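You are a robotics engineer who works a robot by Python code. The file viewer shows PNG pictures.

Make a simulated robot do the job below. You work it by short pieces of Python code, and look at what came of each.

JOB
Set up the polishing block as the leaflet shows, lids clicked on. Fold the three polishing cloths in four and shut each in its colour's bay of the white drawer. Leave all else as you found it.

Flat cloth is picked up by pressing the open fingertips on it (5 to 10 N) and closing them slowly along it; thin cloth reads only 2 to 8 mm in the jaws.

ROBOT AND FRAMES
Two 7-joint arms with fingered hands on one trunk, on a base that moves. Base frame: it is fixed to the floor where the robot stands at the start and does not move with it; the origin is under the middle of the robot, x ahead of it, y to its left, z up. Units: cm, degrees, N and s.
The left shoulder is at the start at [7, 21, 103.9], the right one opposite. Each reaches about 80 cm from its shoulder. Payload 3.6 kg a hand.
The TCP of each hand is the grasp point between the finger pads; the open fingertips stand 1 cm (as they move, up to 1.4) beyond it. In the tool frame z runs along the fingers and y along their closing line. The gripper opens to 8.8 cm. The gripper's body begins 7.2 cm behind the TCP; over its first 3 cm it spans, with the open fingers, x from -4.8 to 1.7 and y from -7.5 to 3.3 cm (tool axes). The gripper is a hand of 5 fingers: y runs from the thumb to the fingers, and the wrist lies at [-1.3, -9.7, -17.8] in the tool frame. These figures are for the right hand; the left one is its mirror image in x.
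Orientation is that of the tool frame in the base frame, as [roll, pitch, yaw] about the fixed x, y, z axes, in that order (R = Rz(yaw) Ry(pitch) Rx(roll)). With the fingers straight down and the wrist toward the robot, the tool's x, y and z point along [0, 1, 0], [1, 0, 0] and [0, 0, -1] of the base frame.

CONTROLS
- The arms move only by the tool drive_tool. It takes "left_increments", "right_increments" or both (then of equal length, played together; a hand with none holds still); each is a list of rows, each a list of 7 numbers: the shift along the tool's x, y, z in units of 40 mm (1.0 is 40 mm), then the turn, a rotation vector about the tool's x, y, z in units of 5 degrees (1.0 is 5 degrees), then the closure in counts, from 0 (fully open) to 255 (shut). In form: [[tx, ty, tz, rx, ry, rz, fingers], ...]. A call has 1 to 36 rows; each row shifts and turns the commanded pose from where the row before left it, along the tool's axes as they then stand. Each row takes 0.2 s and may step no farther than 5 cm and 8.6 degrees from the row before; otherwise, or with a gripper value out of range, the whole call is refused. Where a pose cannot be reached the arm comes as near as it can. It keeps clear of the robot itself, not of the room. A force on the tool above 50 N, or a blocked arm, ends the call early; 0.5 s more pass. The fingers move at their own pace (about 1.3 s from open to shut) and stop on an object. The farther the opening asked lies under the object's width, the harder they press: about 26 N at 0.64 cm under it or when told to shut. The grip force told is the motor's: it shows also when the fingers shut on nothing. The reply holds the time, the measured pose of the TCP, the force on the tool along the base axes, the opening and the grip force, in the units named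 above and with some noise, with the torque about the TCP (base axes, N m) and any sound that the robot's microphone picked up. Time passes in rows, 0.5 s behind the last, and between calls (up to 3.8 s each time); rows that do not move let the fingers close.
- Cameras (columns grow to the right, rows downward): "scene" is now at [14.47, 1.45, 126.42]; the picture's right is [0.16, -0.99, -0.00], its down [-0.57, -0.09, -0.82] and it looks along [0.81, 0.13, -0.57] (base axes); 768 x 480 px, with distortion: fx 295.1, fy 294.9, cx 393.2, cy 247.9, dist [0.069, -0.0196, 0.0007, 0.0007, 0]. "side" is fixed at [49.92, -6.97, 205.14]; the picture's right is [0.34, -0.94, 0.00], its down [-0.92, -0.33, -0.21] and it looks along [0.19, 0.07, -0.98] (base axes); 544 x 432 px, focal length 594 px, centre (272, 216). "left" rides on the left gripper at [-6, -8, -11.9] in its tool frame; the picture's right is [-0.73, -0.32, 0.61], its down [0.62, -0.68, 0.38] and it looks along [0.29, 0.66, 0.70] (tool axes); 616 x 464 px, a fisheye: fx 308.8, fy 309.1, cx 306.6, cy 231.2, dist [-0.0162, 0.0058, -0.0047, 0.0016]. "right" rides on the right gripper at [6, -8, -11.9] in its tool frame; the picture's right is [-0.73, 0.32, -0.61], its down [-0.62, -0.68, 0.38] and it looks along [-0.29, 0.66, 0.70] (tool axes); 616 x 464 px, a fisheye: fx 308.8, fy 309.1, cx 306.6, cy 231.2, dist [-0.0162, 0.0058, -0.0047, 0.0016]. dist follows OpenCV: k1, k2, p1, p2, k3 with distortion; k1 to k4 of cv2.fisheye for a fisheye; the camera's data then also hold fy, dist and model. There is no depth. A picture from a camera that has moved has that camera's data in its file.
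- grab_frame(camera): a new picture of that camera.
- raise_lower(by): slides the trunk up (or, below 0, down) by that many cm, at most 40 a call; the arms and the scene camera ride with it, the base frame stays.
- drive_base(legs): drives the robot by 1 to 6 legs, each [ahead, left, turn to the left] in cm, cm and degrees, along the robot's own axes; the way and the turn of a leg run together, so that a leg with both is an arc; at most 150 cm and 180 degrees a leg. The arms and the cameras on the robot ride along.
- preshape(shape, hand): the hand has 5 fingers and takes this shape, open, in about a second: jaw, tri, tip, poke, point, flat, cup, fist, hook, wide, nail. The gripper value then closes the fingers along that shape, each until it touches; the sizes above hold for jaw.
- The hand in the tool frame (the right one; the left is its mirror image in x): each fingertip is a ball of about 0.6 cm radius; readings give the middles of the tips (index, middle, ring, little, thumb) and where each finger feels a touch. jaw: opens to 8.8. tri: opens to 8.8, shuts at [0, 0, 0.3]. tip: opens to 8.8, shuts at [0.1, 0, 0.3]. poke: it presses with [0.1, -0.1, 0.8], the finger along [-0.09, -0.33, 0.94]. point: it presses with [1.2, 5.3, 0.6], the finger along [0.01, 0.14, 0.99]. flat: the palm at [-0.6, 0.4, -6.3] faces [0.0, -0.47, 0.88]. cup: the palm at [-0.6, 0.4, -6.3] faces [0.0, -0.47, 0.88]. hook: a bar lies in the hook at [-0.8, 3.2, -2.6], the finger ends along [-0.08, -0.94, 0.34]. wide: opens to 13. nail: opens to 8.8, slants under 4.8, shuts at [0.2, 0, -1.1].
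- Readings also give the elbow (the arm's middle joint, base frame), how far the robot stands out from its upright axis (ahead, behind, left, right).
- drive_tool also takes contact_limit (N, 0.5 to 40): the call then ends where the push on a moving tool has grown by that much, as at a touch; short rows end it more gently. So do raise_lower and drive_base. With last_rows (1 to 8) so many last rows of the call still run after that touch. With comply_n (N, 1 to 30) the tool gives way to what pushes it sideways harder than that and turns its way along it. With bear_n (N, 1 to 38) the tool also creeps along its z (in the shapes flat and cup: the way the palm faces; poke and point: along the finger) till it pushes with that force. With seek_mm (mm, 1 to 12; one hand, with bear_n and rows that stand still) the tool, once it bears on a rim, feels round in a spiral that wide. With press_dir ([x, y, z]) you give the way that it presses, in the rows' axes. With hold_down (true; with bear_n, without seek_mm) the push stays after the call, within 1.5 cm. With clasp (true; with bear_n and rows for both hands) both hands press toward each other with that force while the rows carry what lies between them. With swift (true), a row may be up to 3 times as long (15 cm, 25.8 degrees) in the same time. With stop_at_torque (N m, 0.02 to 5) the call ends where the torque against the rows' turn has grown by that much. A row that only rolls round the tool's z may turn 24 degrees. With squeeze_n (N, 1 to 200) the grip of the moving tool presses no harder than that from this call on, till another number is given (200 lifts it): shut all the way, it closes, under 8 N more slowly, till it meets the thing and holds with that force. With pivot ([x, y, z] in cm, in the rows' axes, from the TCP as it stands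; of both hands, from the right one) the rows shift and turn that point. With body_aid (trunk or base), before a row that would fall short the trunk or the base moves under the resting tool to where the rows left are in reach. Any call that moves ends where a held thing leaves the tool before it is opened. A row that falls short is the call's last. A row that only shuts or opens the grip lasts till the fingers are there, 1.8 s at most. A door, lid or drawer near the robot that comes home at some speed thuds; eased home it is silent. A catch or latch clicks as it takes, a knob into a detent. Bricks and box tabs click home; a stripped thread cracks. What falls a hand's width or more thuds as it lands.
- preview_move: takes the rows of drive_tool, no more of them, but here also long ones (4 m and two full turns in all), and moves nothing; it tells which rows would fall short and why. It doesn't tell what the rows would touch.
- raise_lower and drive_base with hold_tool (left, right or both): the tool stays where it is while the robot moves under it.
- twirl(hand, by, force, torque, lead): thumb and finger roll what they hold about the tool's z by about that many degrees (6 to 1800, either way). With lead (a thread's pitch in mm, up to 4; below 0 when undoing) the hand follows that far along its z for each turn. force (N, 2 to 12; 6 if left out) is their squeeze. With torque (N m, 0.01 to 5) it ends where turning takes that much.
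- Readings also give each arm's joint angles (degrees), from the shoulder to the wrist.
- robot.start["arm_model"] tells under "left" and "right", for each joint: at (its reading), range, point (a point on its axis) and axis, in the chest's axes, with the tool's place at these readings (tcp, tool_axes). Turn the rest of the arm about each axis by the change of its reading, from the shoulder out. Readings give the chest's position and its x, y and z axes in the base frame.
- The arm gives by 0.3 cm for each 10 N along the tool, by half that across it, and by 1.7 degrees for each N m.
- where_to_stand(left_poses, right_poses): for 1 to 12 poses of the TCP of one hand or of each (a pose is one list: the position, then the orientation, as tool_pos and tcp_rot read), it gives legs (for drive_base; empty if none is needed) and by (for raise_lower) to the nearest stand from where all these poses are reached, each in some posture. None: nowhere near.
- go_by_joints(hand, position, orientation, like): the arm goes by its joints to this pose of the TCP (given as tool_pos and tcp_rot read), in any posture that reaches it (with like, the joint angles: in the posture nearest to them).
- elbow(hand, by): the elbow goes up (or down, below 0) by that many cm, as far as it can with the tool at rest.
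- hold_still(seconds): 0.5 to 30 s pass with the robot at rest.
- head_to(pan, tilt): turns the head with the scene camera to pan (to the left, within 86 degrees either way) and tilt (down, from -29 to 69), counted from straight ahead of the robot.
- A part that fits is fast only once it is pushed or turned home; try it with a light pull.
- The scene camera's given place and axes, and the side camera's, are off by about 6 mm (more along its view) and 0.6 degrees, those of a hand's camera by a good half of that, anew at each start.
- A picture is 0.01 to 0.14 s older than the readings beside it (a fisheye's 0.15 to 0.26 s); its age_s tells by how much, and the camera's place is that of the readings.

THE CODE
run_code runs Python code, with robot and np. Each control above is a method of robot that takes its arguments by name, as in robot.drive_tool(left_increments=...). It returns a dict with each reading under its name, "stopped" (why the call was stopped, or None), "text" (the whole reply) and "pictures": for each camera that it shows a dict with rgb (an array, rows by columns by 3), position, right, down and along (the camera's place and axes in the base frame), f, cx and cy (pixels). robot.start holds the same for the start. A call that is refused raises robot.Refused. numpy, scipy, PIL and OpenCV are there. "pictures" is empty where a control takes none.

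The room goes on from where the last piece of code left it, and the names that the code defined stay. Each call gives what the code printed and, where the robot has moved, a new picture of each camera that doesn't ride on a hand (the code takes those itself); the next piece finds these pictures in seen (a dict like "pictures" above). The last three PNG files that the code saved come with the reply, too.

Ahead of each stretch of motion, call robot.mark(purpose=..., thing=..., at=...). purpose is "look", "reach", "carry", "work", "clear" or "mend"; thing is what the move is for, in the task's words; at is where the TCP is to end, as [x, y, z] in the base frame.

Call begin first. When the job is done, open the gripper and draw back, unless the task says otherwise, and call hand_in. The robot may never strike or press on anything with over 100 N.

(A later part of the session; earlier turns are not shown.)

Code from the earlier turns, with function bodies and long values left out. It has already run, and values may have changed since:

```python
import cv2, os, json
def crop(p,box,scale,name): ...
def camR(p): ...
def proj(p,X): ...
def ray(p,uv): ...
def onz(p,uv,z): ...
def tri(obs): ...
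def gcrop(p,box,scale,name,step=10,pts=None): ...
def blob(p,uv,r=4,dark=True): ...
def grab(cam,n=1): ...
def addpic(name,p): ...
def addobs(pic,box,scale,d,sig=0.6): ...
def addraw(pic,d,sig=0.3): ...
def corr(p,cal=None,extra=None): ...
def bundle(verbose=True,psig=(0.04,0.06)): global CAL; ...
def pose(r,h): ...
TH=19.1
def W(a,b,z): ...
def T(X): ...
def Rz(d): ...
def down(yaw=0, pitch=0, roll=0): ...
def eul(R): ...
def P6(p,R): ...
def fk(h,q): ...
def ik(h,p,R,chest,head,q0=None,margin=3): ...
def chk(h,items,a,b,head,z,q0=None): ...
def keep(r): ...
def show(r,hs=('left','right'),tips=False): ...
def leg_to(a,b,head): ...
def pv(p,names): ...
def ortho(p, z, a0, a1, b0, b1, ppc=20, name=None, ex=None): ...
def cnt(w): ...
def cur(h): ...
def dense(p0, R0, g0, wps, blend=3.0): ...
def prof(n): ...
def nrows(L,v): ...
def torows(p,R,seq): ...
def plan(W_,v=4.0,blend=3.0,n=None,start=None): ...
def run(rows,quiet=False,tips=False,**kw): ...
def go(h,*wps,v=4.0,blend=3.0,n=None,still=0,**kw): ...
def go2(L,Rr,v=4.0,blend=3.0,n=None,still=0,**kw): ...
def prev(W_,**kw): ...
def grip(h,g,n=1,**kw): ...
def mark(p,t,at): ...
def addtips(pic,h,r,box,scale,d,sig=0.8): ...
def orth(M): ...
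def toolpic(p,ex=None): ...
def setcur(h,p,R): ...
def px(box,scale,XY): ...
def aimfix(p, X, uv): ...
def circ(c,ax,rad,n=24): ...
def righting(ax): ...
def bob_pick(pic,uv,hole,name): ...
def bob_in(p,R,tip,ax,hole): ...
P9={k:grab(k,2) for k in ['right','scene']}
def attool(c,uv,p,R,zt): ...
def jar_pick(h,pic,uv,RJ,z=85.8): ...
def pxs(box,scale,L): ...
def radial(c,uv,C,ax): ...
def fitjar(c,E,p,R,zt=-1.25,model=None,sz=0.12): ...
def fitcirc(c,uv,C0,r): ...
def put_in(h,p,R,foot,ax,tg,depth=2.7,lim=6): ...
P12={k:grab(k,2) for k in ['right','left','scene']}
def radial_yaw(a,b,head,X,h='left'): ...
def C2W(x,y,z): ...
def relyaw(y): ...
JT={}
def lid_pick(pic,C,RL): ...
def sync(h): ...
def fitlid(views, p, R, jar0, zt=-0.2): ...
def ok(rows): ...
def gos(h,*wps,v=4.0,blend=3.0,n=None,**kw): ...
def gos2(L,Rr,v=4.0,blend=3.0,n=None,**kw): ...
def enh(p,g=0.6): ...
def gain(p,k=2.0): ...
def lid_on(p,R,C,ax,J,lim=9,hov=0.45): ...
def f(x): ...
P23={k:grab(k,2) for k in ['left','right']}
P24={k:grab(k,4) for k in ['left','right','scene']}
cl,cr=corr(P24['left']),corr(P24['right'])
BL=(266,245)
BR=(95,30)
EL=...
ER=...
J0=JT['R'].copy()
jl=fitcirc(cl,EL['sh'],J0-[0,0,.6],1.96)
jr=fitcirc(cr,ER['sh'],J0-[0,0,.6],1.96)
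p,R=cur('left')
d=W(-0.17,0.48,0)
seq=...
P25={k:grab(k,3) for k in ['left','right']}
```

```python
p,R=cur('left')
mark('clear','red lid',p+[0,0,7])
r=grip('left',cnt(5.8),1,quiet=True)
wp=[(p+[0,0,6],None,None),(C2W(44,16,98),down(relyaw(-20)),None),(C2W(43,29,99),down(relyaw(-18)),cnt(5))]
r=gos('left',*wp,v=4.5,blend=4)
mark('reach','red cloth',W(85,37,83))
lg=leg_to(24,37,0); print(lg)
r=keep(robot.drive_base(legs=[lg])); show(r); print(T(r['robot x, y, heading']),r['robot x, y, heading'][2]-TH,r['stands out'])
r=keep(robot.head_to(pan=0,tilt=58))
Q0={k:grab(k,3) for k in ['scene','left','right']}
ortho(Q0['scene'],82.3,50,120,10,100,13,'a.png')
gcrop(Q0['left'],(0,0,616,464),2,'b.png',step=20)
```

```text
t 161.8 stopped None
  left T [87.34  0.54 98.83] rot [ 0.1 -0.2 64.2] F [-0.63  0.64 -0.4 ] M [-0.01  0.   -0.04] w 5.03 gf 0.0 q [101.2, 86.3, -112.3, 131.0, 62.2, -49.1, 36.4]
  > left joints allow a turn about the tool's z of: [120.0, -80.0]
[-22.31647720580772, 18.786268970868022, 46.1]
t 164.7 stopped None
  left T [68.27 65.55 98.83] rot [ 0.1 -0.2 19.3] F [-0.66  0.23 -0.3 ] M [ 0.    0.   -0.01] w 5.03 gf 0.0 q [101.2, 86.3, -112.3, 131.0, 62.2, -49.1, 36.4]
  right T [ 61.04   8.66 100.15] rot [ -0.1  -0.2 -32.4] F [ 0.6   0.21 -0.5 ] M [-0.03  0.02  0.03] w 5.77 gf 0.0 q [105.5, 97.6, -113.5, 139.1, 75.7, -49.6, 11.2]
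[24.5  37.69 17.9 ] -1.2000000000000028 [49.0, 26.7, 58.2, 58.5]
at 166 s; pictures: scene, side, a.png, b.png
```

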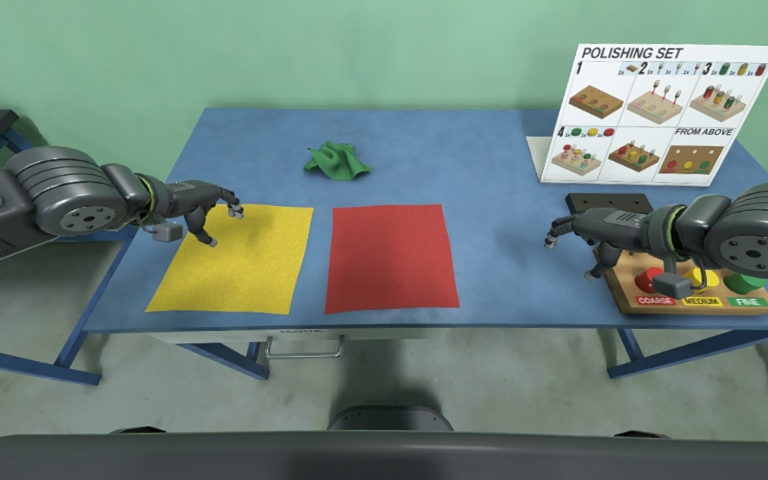

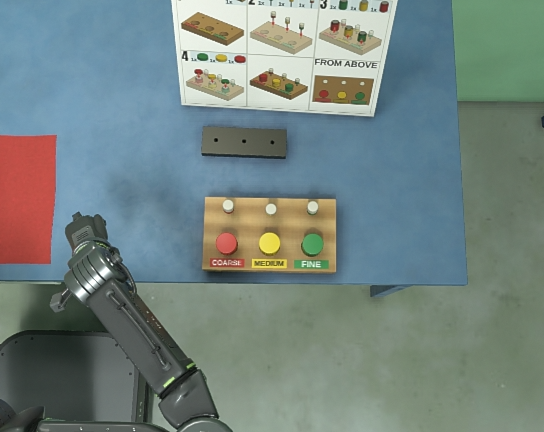

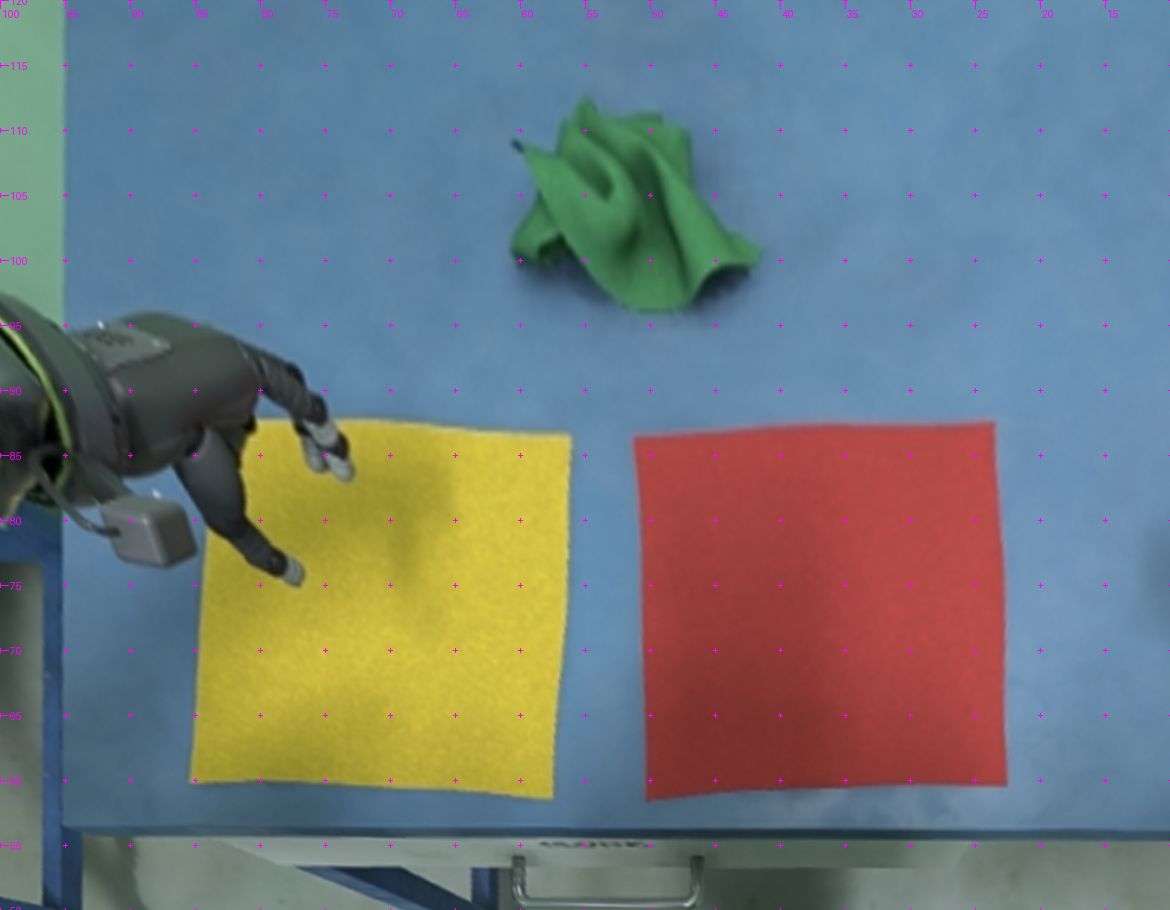

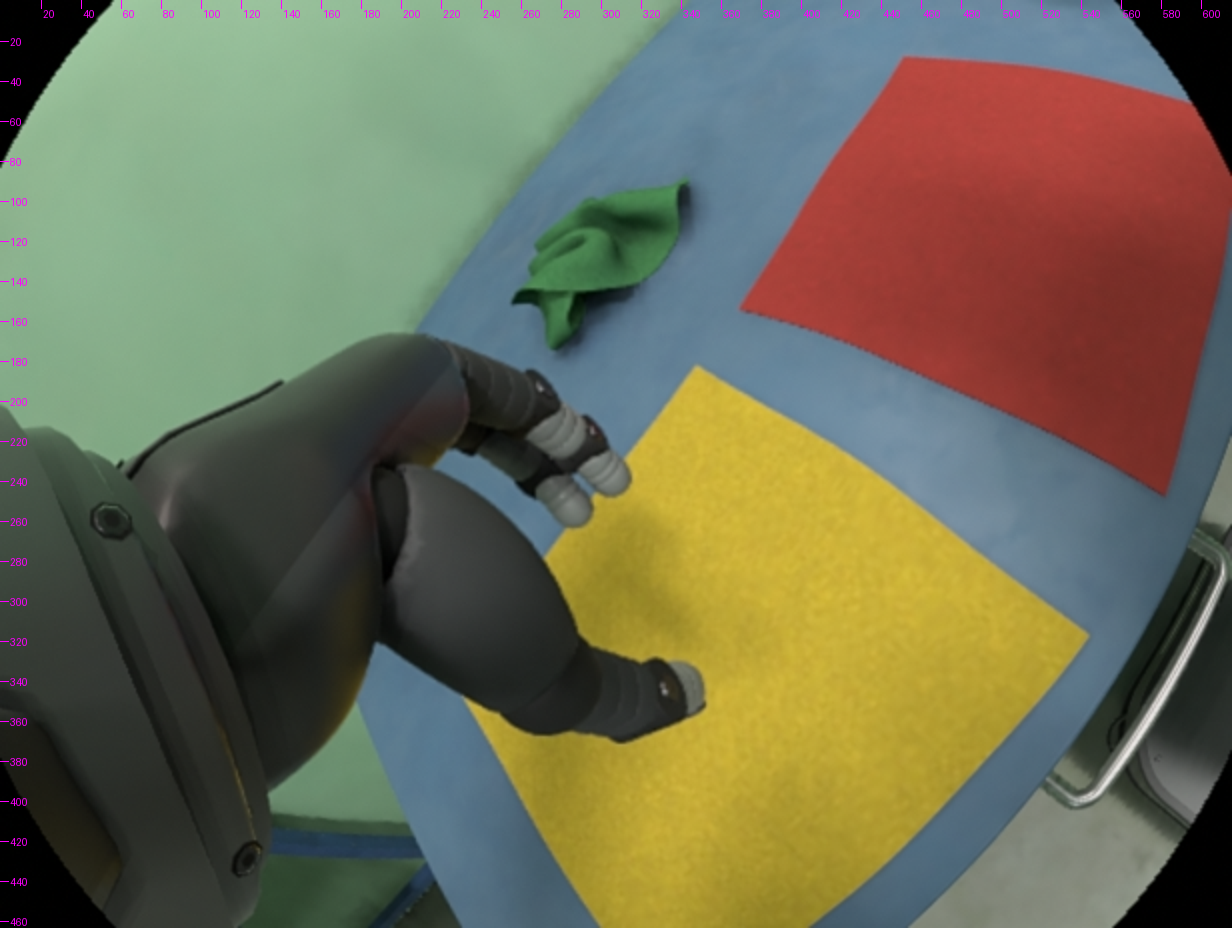

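```python
def mask(im,col):
    hsv=cv2.cvtColor(im,cv2.COLOR_RGB2HSV).astype(int); H,S_,V=hsv[...,0],hsv[...,1],hsv[...,2]
    if col=='red': m=((H<10)|(H>168))&(S_>90)&(V>35)
    if col=='yellow': m=(H>18)&(H<36)&(S_>110)&(V>50)
    if col=='green': m=(H>52)&(H<82)&(S_>95)&(V>25)
    return m
def outline(p,col,box,z=82.4,ppc=12):
    a0,a1,b0,b1=box; im=ortho(p,z,a0,a1,b0,b1,ppc); m=mask(im,col).astype(np.uint8)
    m=cv2.morphologyEx(m,cv2.MORPH_OPEN,np.ones((3,3),np.uint8))
    cs,_=cv2.findContours(m,cv2.RETR_EXTERNAL,cv2.CHAIN_APPROX_NONE); c=max(cs,key=cv2.contourArea)[:,0,:].astype(float)
    P=np.stack([a1-c[:,1]/ppc,b1-c[:,0]/ppc],1); return P,cv2.contourArea(c.astype(np.float32))/ppc**2
def corners(P):
    return {k:P[np.argmax(P@np.array(d))] for k,d in dict(FL=(1,1),FR=(1,-1),NL=(-1,1),NR=(-1,-1)).items()}
for k in ['scene','left','right']:
    P,A=outline(Q0[k],'red',(52,95,15,55)); print(k,corners(P),A)
P,A=outline(Q0['scene'],'red',(52,95,15,55))
def midline(P,b):
    s=P[np.abs(P[:,1]-b)<0.4,0]; return (s.min()+s.max())/2,s.max()-s.min()
print(midline(P,47.5),midline(P,26.2),midline(P,37))
aL,aR=midline(P,47.5)[0],midline(P,26.2)[0]
RC=down(2)
gL=W(aL,47.6,83.3); gR=W(aR,26.2,83.3)
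prev({'left':[(gL+[0,0,6],RC,None),(gL,RC,None),(gL+[0,0,15],RC,None),(gL+W(-12,0,2),down(2,25),None)],'right':[(gR+[0,0,6],RC,None),(gR,RC,None),(gR+[0,0,15],RC,None),(gR+W(-12,0,2),down(2,25),None)]},v=4.5)
```

```text
scene {'FL': array([86.17, 51.  ]), 'FR': array([87.17, 23.75]), 'NL': array([58.67, 50.17]), 'NR': array([59.75, 22.75])} 756.03125
left {'FL': array([86.58, 51.42]), 'FR': array([87.67, 23.92]), 'NL': array([58.75, 50.58]), 'NR': array([63.42, 23.33])} 752.8263888888889
right {'FL': array([86.5 , 51.25]), 'FR': array([87.5 , 23.75]), 'NL': array([58.75, 50.33]), 'NR': array([59.83, 22.67])} 766.3993055555555
(np.float64(72.66666666666667), np.float64(27.666666666666664)) (np.float64(73.45833333333333), np.float64(27.583333333333336)) (np.float64(73.29166666666667), np.float64(27.750000000000007))
left hand would fall short: row 14, 15, 16, 17 (row 14: joint 3, 6 at its end (1 is at the shoulder); short by 1.1 cm and 2.0 degrees; another posture of the arm reaches the last pose; with body_aid the robot looks for a place from which the rows are in reach)
right hand would fall short: row 15, 16, 17 (row 15: joint 3, 6 at its end (1 is at the shoulder); short by 3.3 cm and 6.0 degrees; another posture of the arm reaches the last pose; with body_aid the robot looks for a place from which the rows are in reach)
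left fingertips at the last pose, as now bent (base frame): [[44.8, 65.2, 86.3], [44.3, 66.5, 86.3], [38.7, 65.8, 89.3], [38.1, 66.6, 89.7], [39.2, 63.8, 83.7]]
right fingertips at the last pose, as now bent (base frame): [[52.2, 46.7, 86.5], [52.7, 45.4, 86.5], [47.9, 42.0, 89.3], [47.9, 41.0, 89.8], [46.6, 43.8, 83.6]]
at 166 s; pictures: scene, side
```

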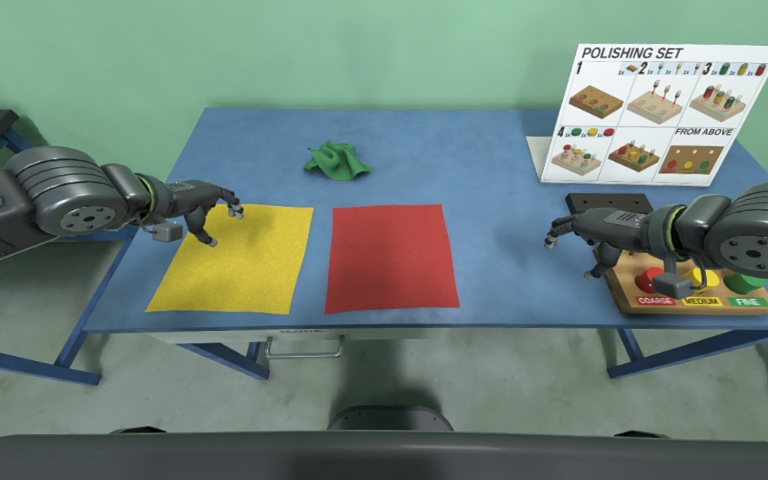

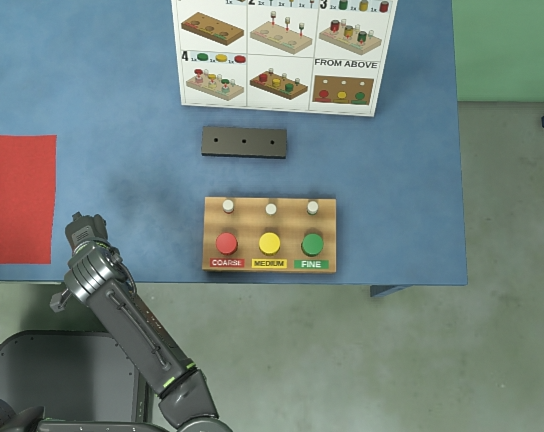

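```python
def tryp(W_,**kw):
    rows=plan(W_,**kw); t=robot.preview_move(**{h+'_increments':rows[h][:36] for h in rows})['text']
    return ' / '.join(l[:150] for l in t.split('\n') if 'fingertips' not in l)
for toe0,toe,pit in [(0,0,0),(0,15,0),(0,15,15),(0,20,20),(8,20,15)]:
    d={}
    for h,g,s in (('left',gL,-1),('right',gR,1)):
        d[h]=[(g+[0,0,6],down(2+s*toe0),None),(g,None,None),(g+[0,0,14],down(2+s*toe/2),None),(g+W(-12.5,0,1),down(2+s*toe,pit),None),(g+W(-12.5,0,7),down(2+s*toe,pit),None)]
    print(toe0,toe,pit,tryp(d,v=4.5,blend=1))
```

```text
0 0 0 every row is in reach
0 15 0 every row is in reach
0 15 15 left hand would fall short: row 17, 18 (row 17: joint 4, 6 at its end (1 is at the shoulder); short by 0.9 cm and 0.0 degrees; the last pose is in rea / right hand would fall short: row 18 (row 18: joint 4 at its end (1 is at the shoulder); short by 0.9 cm and 0.0 degrees; the last pose is in reach wit
0 20 20 left hand would fall short: row 17, 18 (row 17: joint 4 at its end (1 is at the shoulder); short by 0.7 cm and 0.0 degrees; the last pose is in reach  / right hand would fall short: row 18 (row 18: joint 4 at its end (1 is at the shoulder); short by 0.4 cm and 0.0 degrees; another posture of the arm re
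8 20 15 left hand would fall short: row 17, 18 (row 17: joint 4 at its end (1 is at the shoulder); short by 1.0 cm and 0.0 degrees; the last pose is in reach  / right hand would fall short: row 18 (row 18: joint 4 at its end (1 is at the shoulder); short by 0.6 cm and 0.0 degrees; the last pose is in reach wit
at 166 s; pictures: scene, side
```

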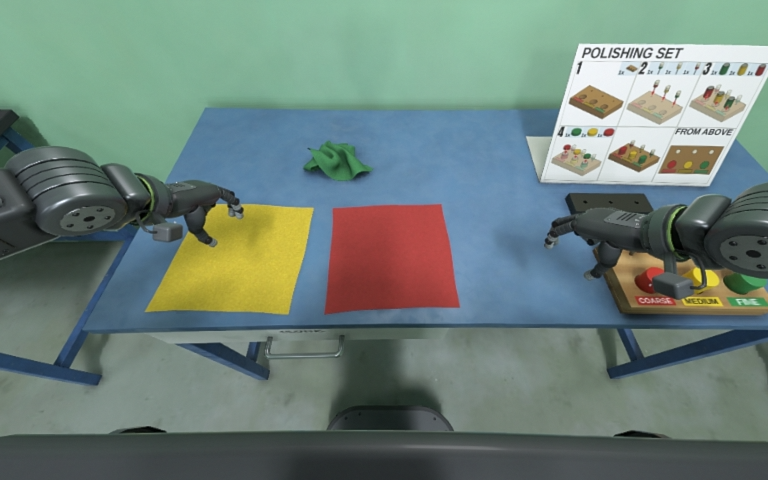

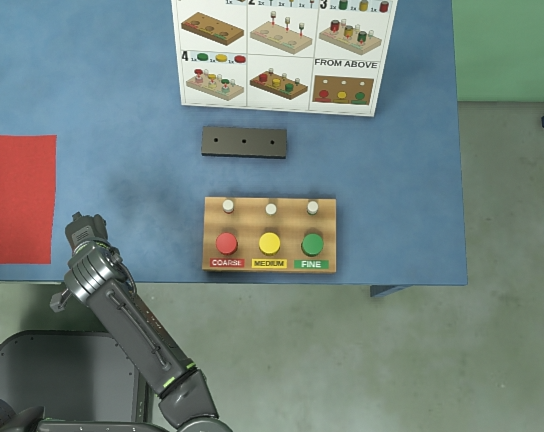

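```python
sync('left'); sync('right')
mark('reach','red cloth',(gL+gR)/2)
g0=cnt(5.0)
r=gos2([(gL+[0,0,6],RC,g0),(gL+[0,0,0.9],RC,None)],[(gR+[0,0,6],RC,g0),(gR+[0,0,0.9],RC,None)],v=4.5,blend=3)
mark('work','red cloth',(gL+gR)/2)
def still2(gl,gr,**kw): return run({'left':[[0.]*6+[float(g)] for g in gl],'right':[[0.]*6+[float(g)] for g in gr]},**kw)
r=still2([g0]*5,[g0]*5,bear_n=6,squeeze_n=200,tips=True)
Q1={k:grab(k,2) for k in ['scene','left','right']}
gcrop(Q1['left'],(150,130,550,464),3,'a.png',step=20)
gcrop(Q1['right'],(66,130,466,464),3,'b.png',step=20)
```

```text
t 168.3 stopped None
  left T [72.42 47.56 84.13] rot [-0.1  0.  -1.9] F [0.1  0.28 0.3 ] M [ 0.05 -0.02 -0.02] w 5.03 gf 0.0 q [75.7, 38.3, -111.7, 114.3, 25.7, -70.3, 101.0]
  right T [73.42 26.08 84.39] rot [-0.1 -0.1 -2. ] F [-0.44  0.57 -0.1 ] M [ 0.01  0.03 -0.01] w 5.08 gf 0.0 q [77.4, 37.7, -112.7, 111.6, 27.0, -64.0, 95.2]
  > left joints allow a turn about the tool's z of: [60.0, -100.0]
  > right joints allow a turn about the tool's z of: [120.0, -50.0]
t 169.8 stopped None
  left T [72.47 47.67 83.31] rot [-0.1 -0.1 -1.9] F [-1.04  0.36 -0.3 ] M [ 0.01 -0.01 -0.01] w 5.03 gf 0.2 q [74.4, 37.9, -111.9, 113.1, 24.4, -69.6, 101.3]
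   tips [[-0.66, 3.11, 0.28], [0.66, 3.06, 0.29], [2.06, -0.58, -4.6], [3.14, -0.68, -5.26], [-0.04, -3.24, 0.28]]
  right T [73.52 26.07 83.28] rot [-0.1 -0.1 -1.9] F [-0.16  0.16  0.3 ] M [-0.02 -0.   -0.01] w 5.08 gf 0.0 q [76.0, 37.3, -112.8, 110.3, 25.6, -63.4, 95.6]
   tips [[0.7, 3.06, 0.32], [-0.72, 3.12, 0.24], [-2.14, -0.68, -4.61], [-2.98, -0.71, -5.13], [0.02, -3.19, 0.23]]
  > left_mean force: [0.28, 0.01, 0.0]
  > right_mean force: [-0.14, 0.11, -0.17]
  > left joints allow a turn about the tool's z of: [60.0, -100.0]
  > right joints allow a turn about the tool's z of: [120.0, -50.0]
at 170 s; pictures: scene, side, a.png, b.png
```

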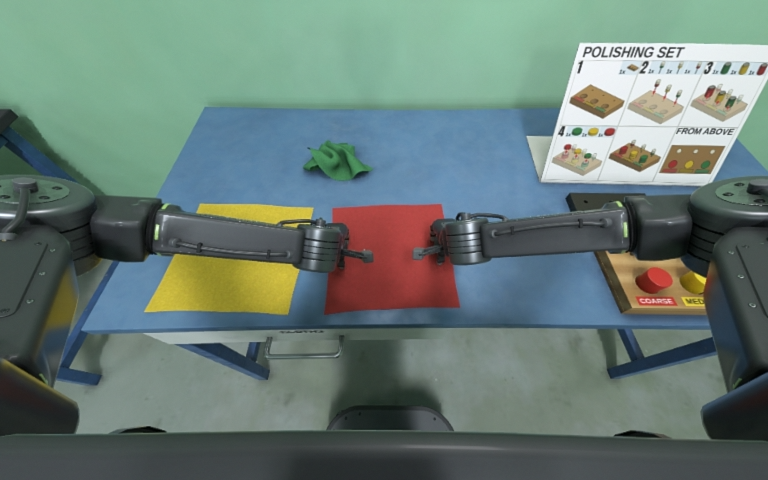

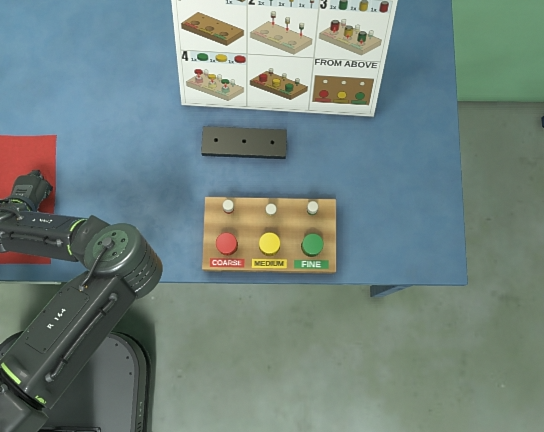

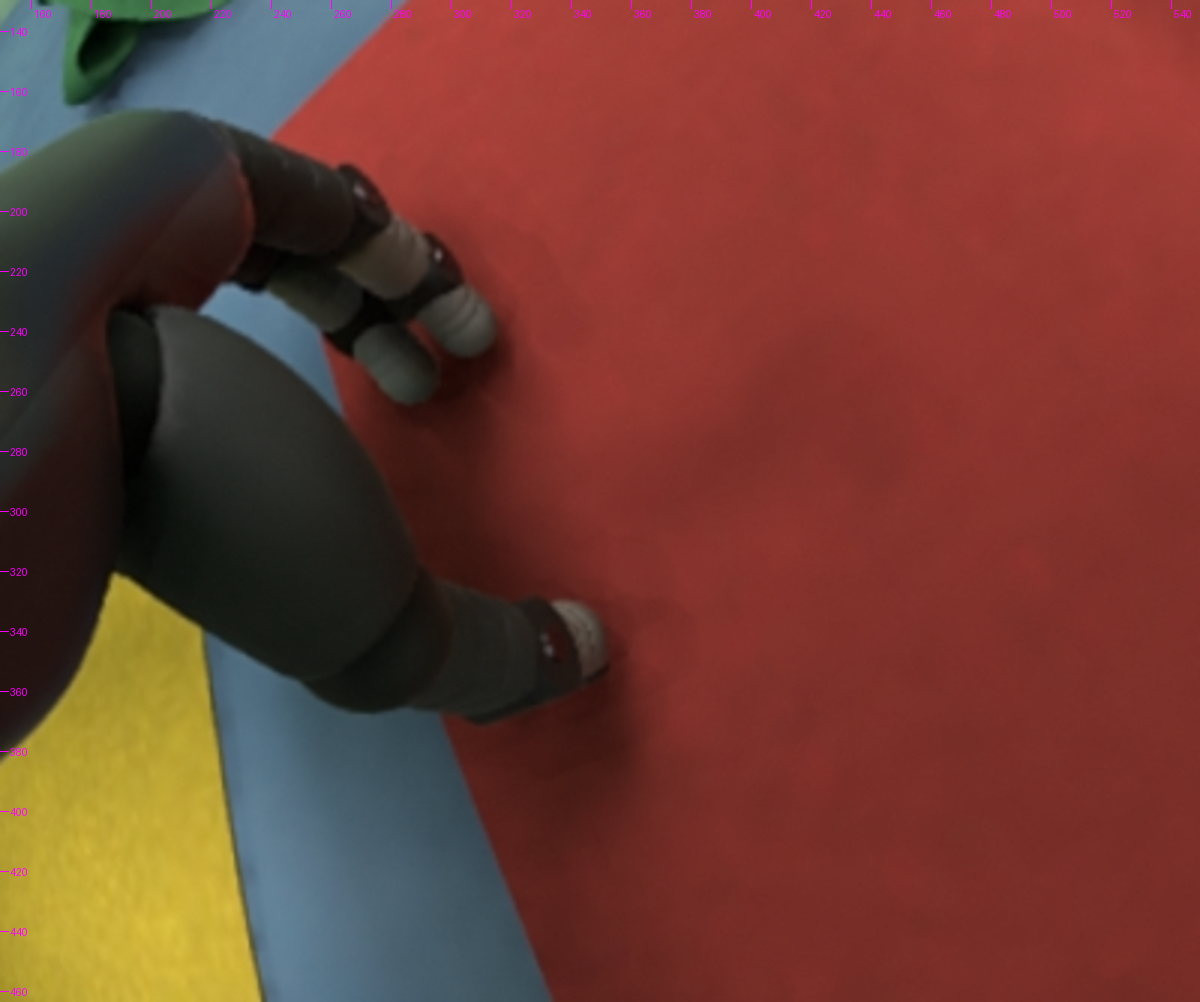

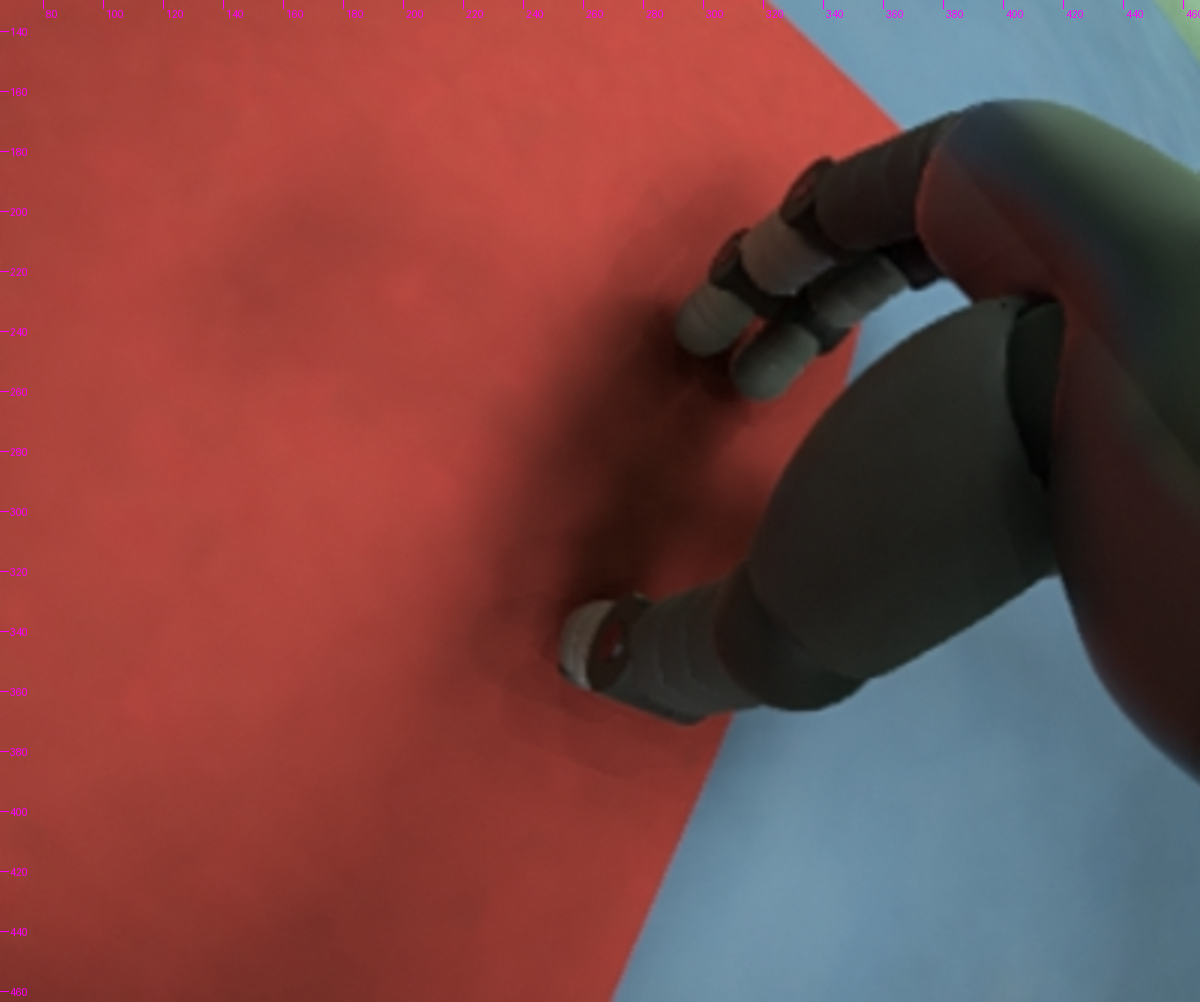

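```python
gs=[g0]*5+list(np.linspace(g0,255,9)[1:])+[255]
r=still2(gs,gs,bear_n=6,tips=True)
Q2={k:grab(k,2) for k in ['scene','left','right']}
gcrop(Q2['left'],(150,130,550,464),3,'a.png',step=20)
gcrop(Q2['right'],(66,130,466,464),3,'b.png',step=20)
ortho(Q2['scene'],82.3,52,95,12,62,20,'c.png');
```

```text
t 172.2 stopped stopped in row 7 (right hand): the held thing left the tool; the commanded pose is now the measured one
  left T [72.47 47.59 82.88] rot [-0.1 -0.1 -1.9] F [0.16 0.47 1.8 ] M [-0.02 -0.03  0.01] w 1.54 gf 8.2 q [73.8, 37.6, -111.8, 112.3, 24.0, -69.2, 101.3]
   tips [[-0.69, 1.0, 0.26], [0.72, 1.04, 0.04], [2.1, -0.56, -5.27], [3.11, -0.54, -5.68], [-0.1, -0.45, -0.03]]
  right T [73.41 26.05 83.09] rot [-0.1  0.  -2. ] F [-1.55 -0.2   6.4 ] M [ 0.01 -0.06  0.03] w 3.45 gf 0.0 q [75.5, 37.1, -112.6, 109.8, 25.1, -63.2, 95.7]
   tips [[0.72, 2.69, 0.4], [-0.67, 2.27, 0.25], [-2.09, -0.6, -4.73], [-2.98, -0.71, -5.13], [0.0, -2.18, 0.14]]
  > left_mean force: [0.2, 0.31, 4.2]
  > right_mean force: [0.25, -0.02, 3.68]
  > left joints allow a turn about the tool's z of: [60.0, -100.0]
  > right joints allow a turn about the tool's z of: [120.0, -50.0]
  > stopped in row 7 (right hand): the held thing left the tool; the commanded pose is now the measured one
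at 173 s; pictures: scene, side, a.png, b.png, c.png
```

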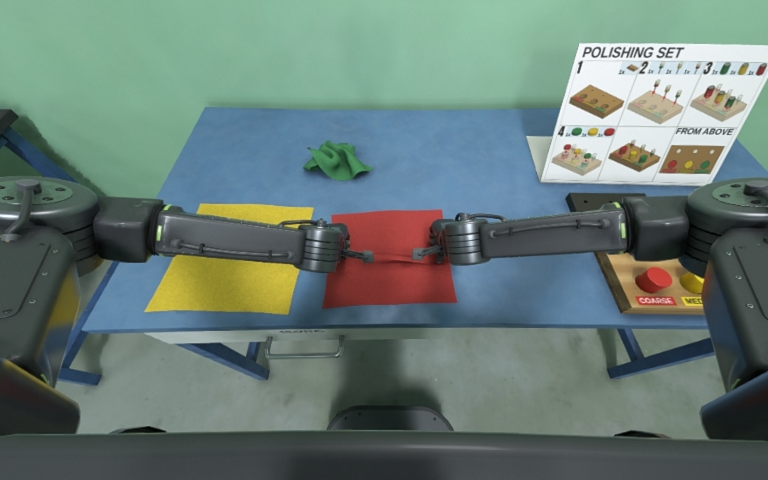

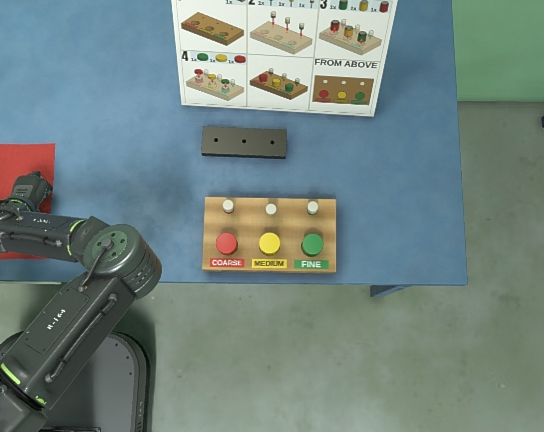

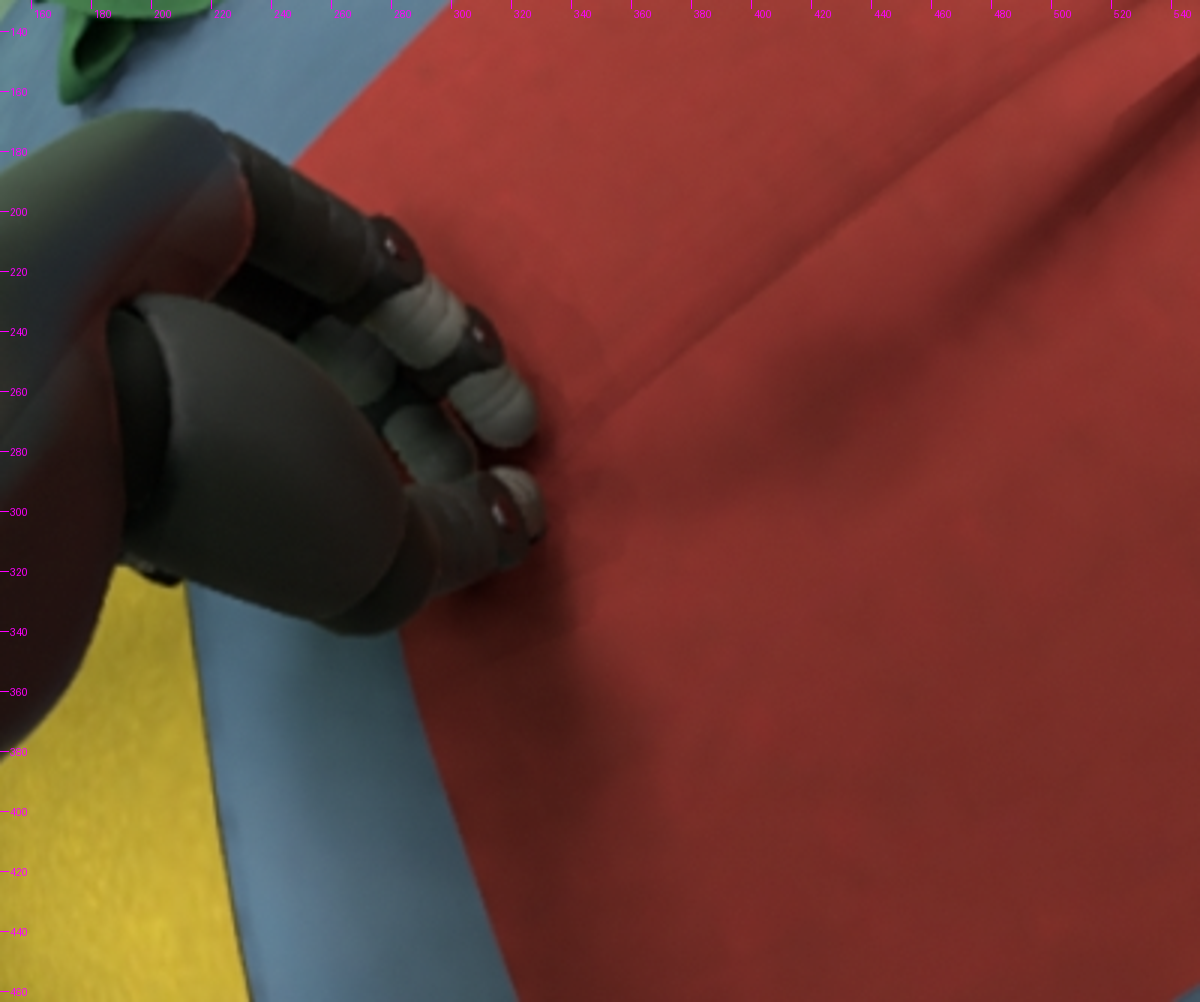

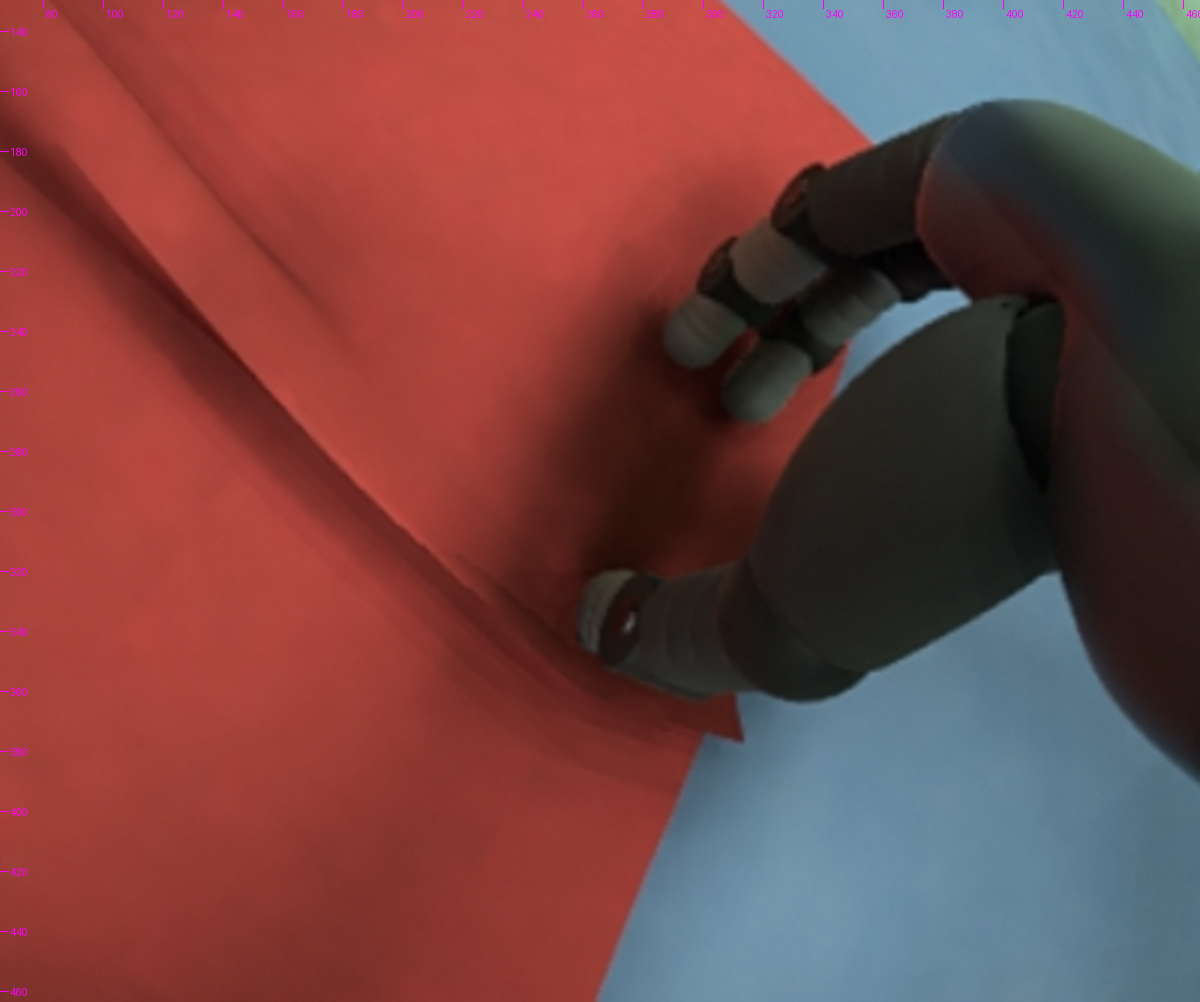

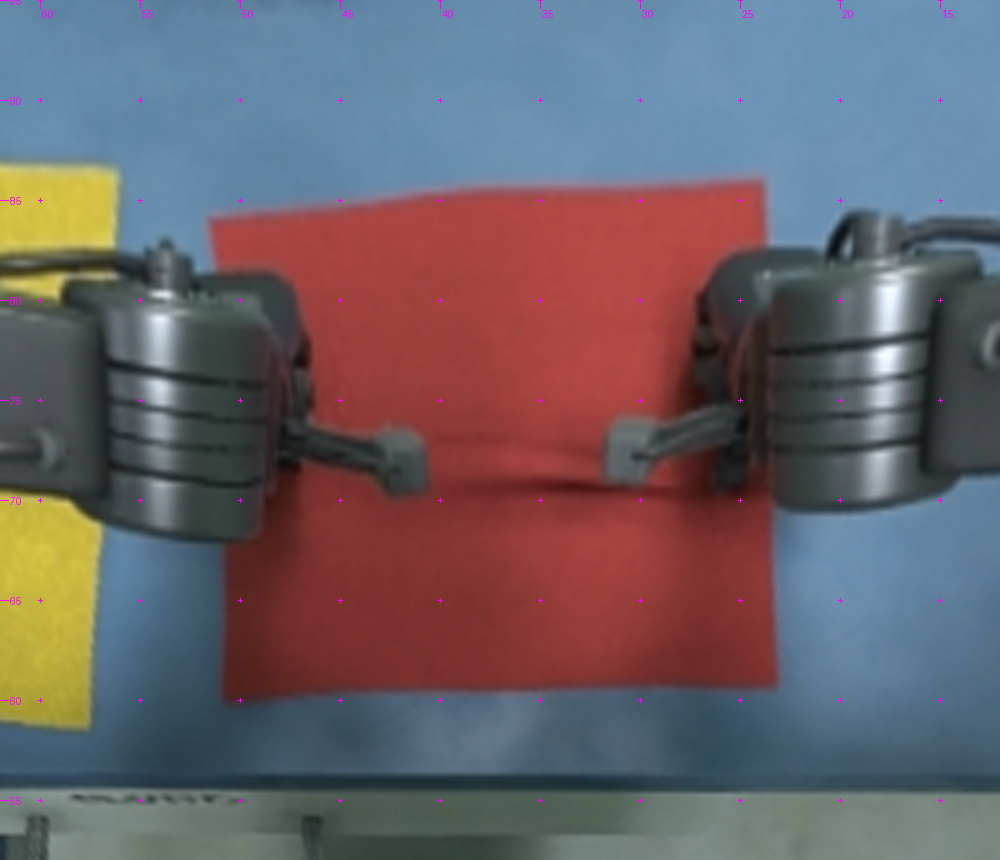

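```python
gr=list(np.linspace(cnt(3.45),255,7)[1:])+[255]
r=still2([255]*len(gr),gr,bear_n=6,tips=True)
print(r['text'])
Q3={k:grab(k,2) for k in ['scene','left','right']}
gcrop(Q3['left'],(150,130,550,464),3,'a.png',step=20)
gcrop(Q3['right'],(66,130,466,464),3,'b.png',step=20)
ortho(Q3['scene'],82.3,52,95,12,62,20,'c.png');
```

```text
t 174.5 stopped stopped in row 1 (left hand): the held thing left the tool; the commanded pose is now the measured one
  left T [72.5  47.61 82.98] rot [-0.2  0.  -1.8] F [-1.8   0.31  5.6 ] M [-0.05  0.01 -0.02] w 0.0 gf 0.0 q [73.9, 37.8, -111.7, 112.7, 24.0, -69.4, 101.3]
   tips [[-0.82, 0.19, 0.24], [0.82, -0.54, 0.03], [2.14, -0.61, -4.64], [3.07, -0.69, -5.26], [-0.09, 0.62, -0.06]]
  right T [73.26 26.01 83.17] rot [-0.2 -0.1 -1.9] F [-0.44 -0.06  1.4 ] M [-0.   -0.01  0.01] w 3.79 gf 0.1 q [75.6, 37.2, -112.6, 110.0, 25.1, -63.4, 95.6]
   tips [[0.84, 2.52, 0.36], [-0.66, 2.6, 0.38], [-2.09, -0.6, -4.73], [-2.98, -0.71, -5.13], [0.04, -2.64, 0.32]]
  > left joints allow a turn about the tool's z of: [60.0, -100.0]
  > right joints allow a turn about the tool's z of: [120.0, -60.0]
  > stopped in row 1 (left hand): the held thing left the tool; the commanded pose is now the measured one
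time: 174.5
left_tool_pos: [52.93, 68.71, 82.98]
left_tcp_rot: [179.8, 0.0, 110.9]
left_ft_force: [-1.8, -0.3, 5.6]
left_ft_torque: [-0.05, -0.01, -0.02]
left_grip_width: 0.0
left_grip_force: 0.0
left_shape: tri
left_fingertips: [[-0.82, 0.19, 0.24], [0.82, -0.54, 0.03], [2.14, -0.61, -4.64], [3.07, -0.69, -5.26], [-0.09, 0.62, -0.06]]
left_joint angles: [73.9, 37.8, -111.7, 112.7, 24.0, -69.4, 101.3]
left_elbow: [29.52, 89.13, 113.25]
right_tool_pos: [60.72, 48.55, 83.17]
right_tcp_rot: [179.8, 0.1, 111.0]
right_ft_force: [-0.4, -0.2, 1.4]
right_ft_torque: [0.0, -0.01, 0.01]
right_grip_width: 3.79
right_grip_force: 0.1
right_shape: tri
right_fingertips: [[0.84, 2.52, 0.36], [-0.66, 2.6, 0.38], [-2.09, -0.6, -4.73], [-2.98, -0.71, -5.13], [0.04, -2.64, 0.32]]
right_joint angles: [75.6, 37.2, -112.6, 110.0, 25.1, -63.4, 95.6]
right_elbow: [53.19, 17.6, 113.87]
left joints allow a turn about the tool's z of: [60.0, -100.0]
right joints allow a turn about the tool's z of: [120.0, -60.0]
trunk travel left (down, up): [-75.1, 18.9]
robot x, y, heading: [10.82, 43.63, 17.9]
stands out: [54.4, 26.7, 44.7, 44.5]
chest position: [11.45, 43.52, 121.61]
chest axes: [[0.9512, 0.3087, -0.0019], [-0.3087, 0.9512, 0.0], [0.0018, 0.0006, 1.0]]
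head pan, tilt: [0.1, 58.0]
stopped in row 1 (left hand): the held thing left the tool; the commanded pose is now the measured one
at 175 s; pictures: scene, side, a.png, b.png, c.png
```

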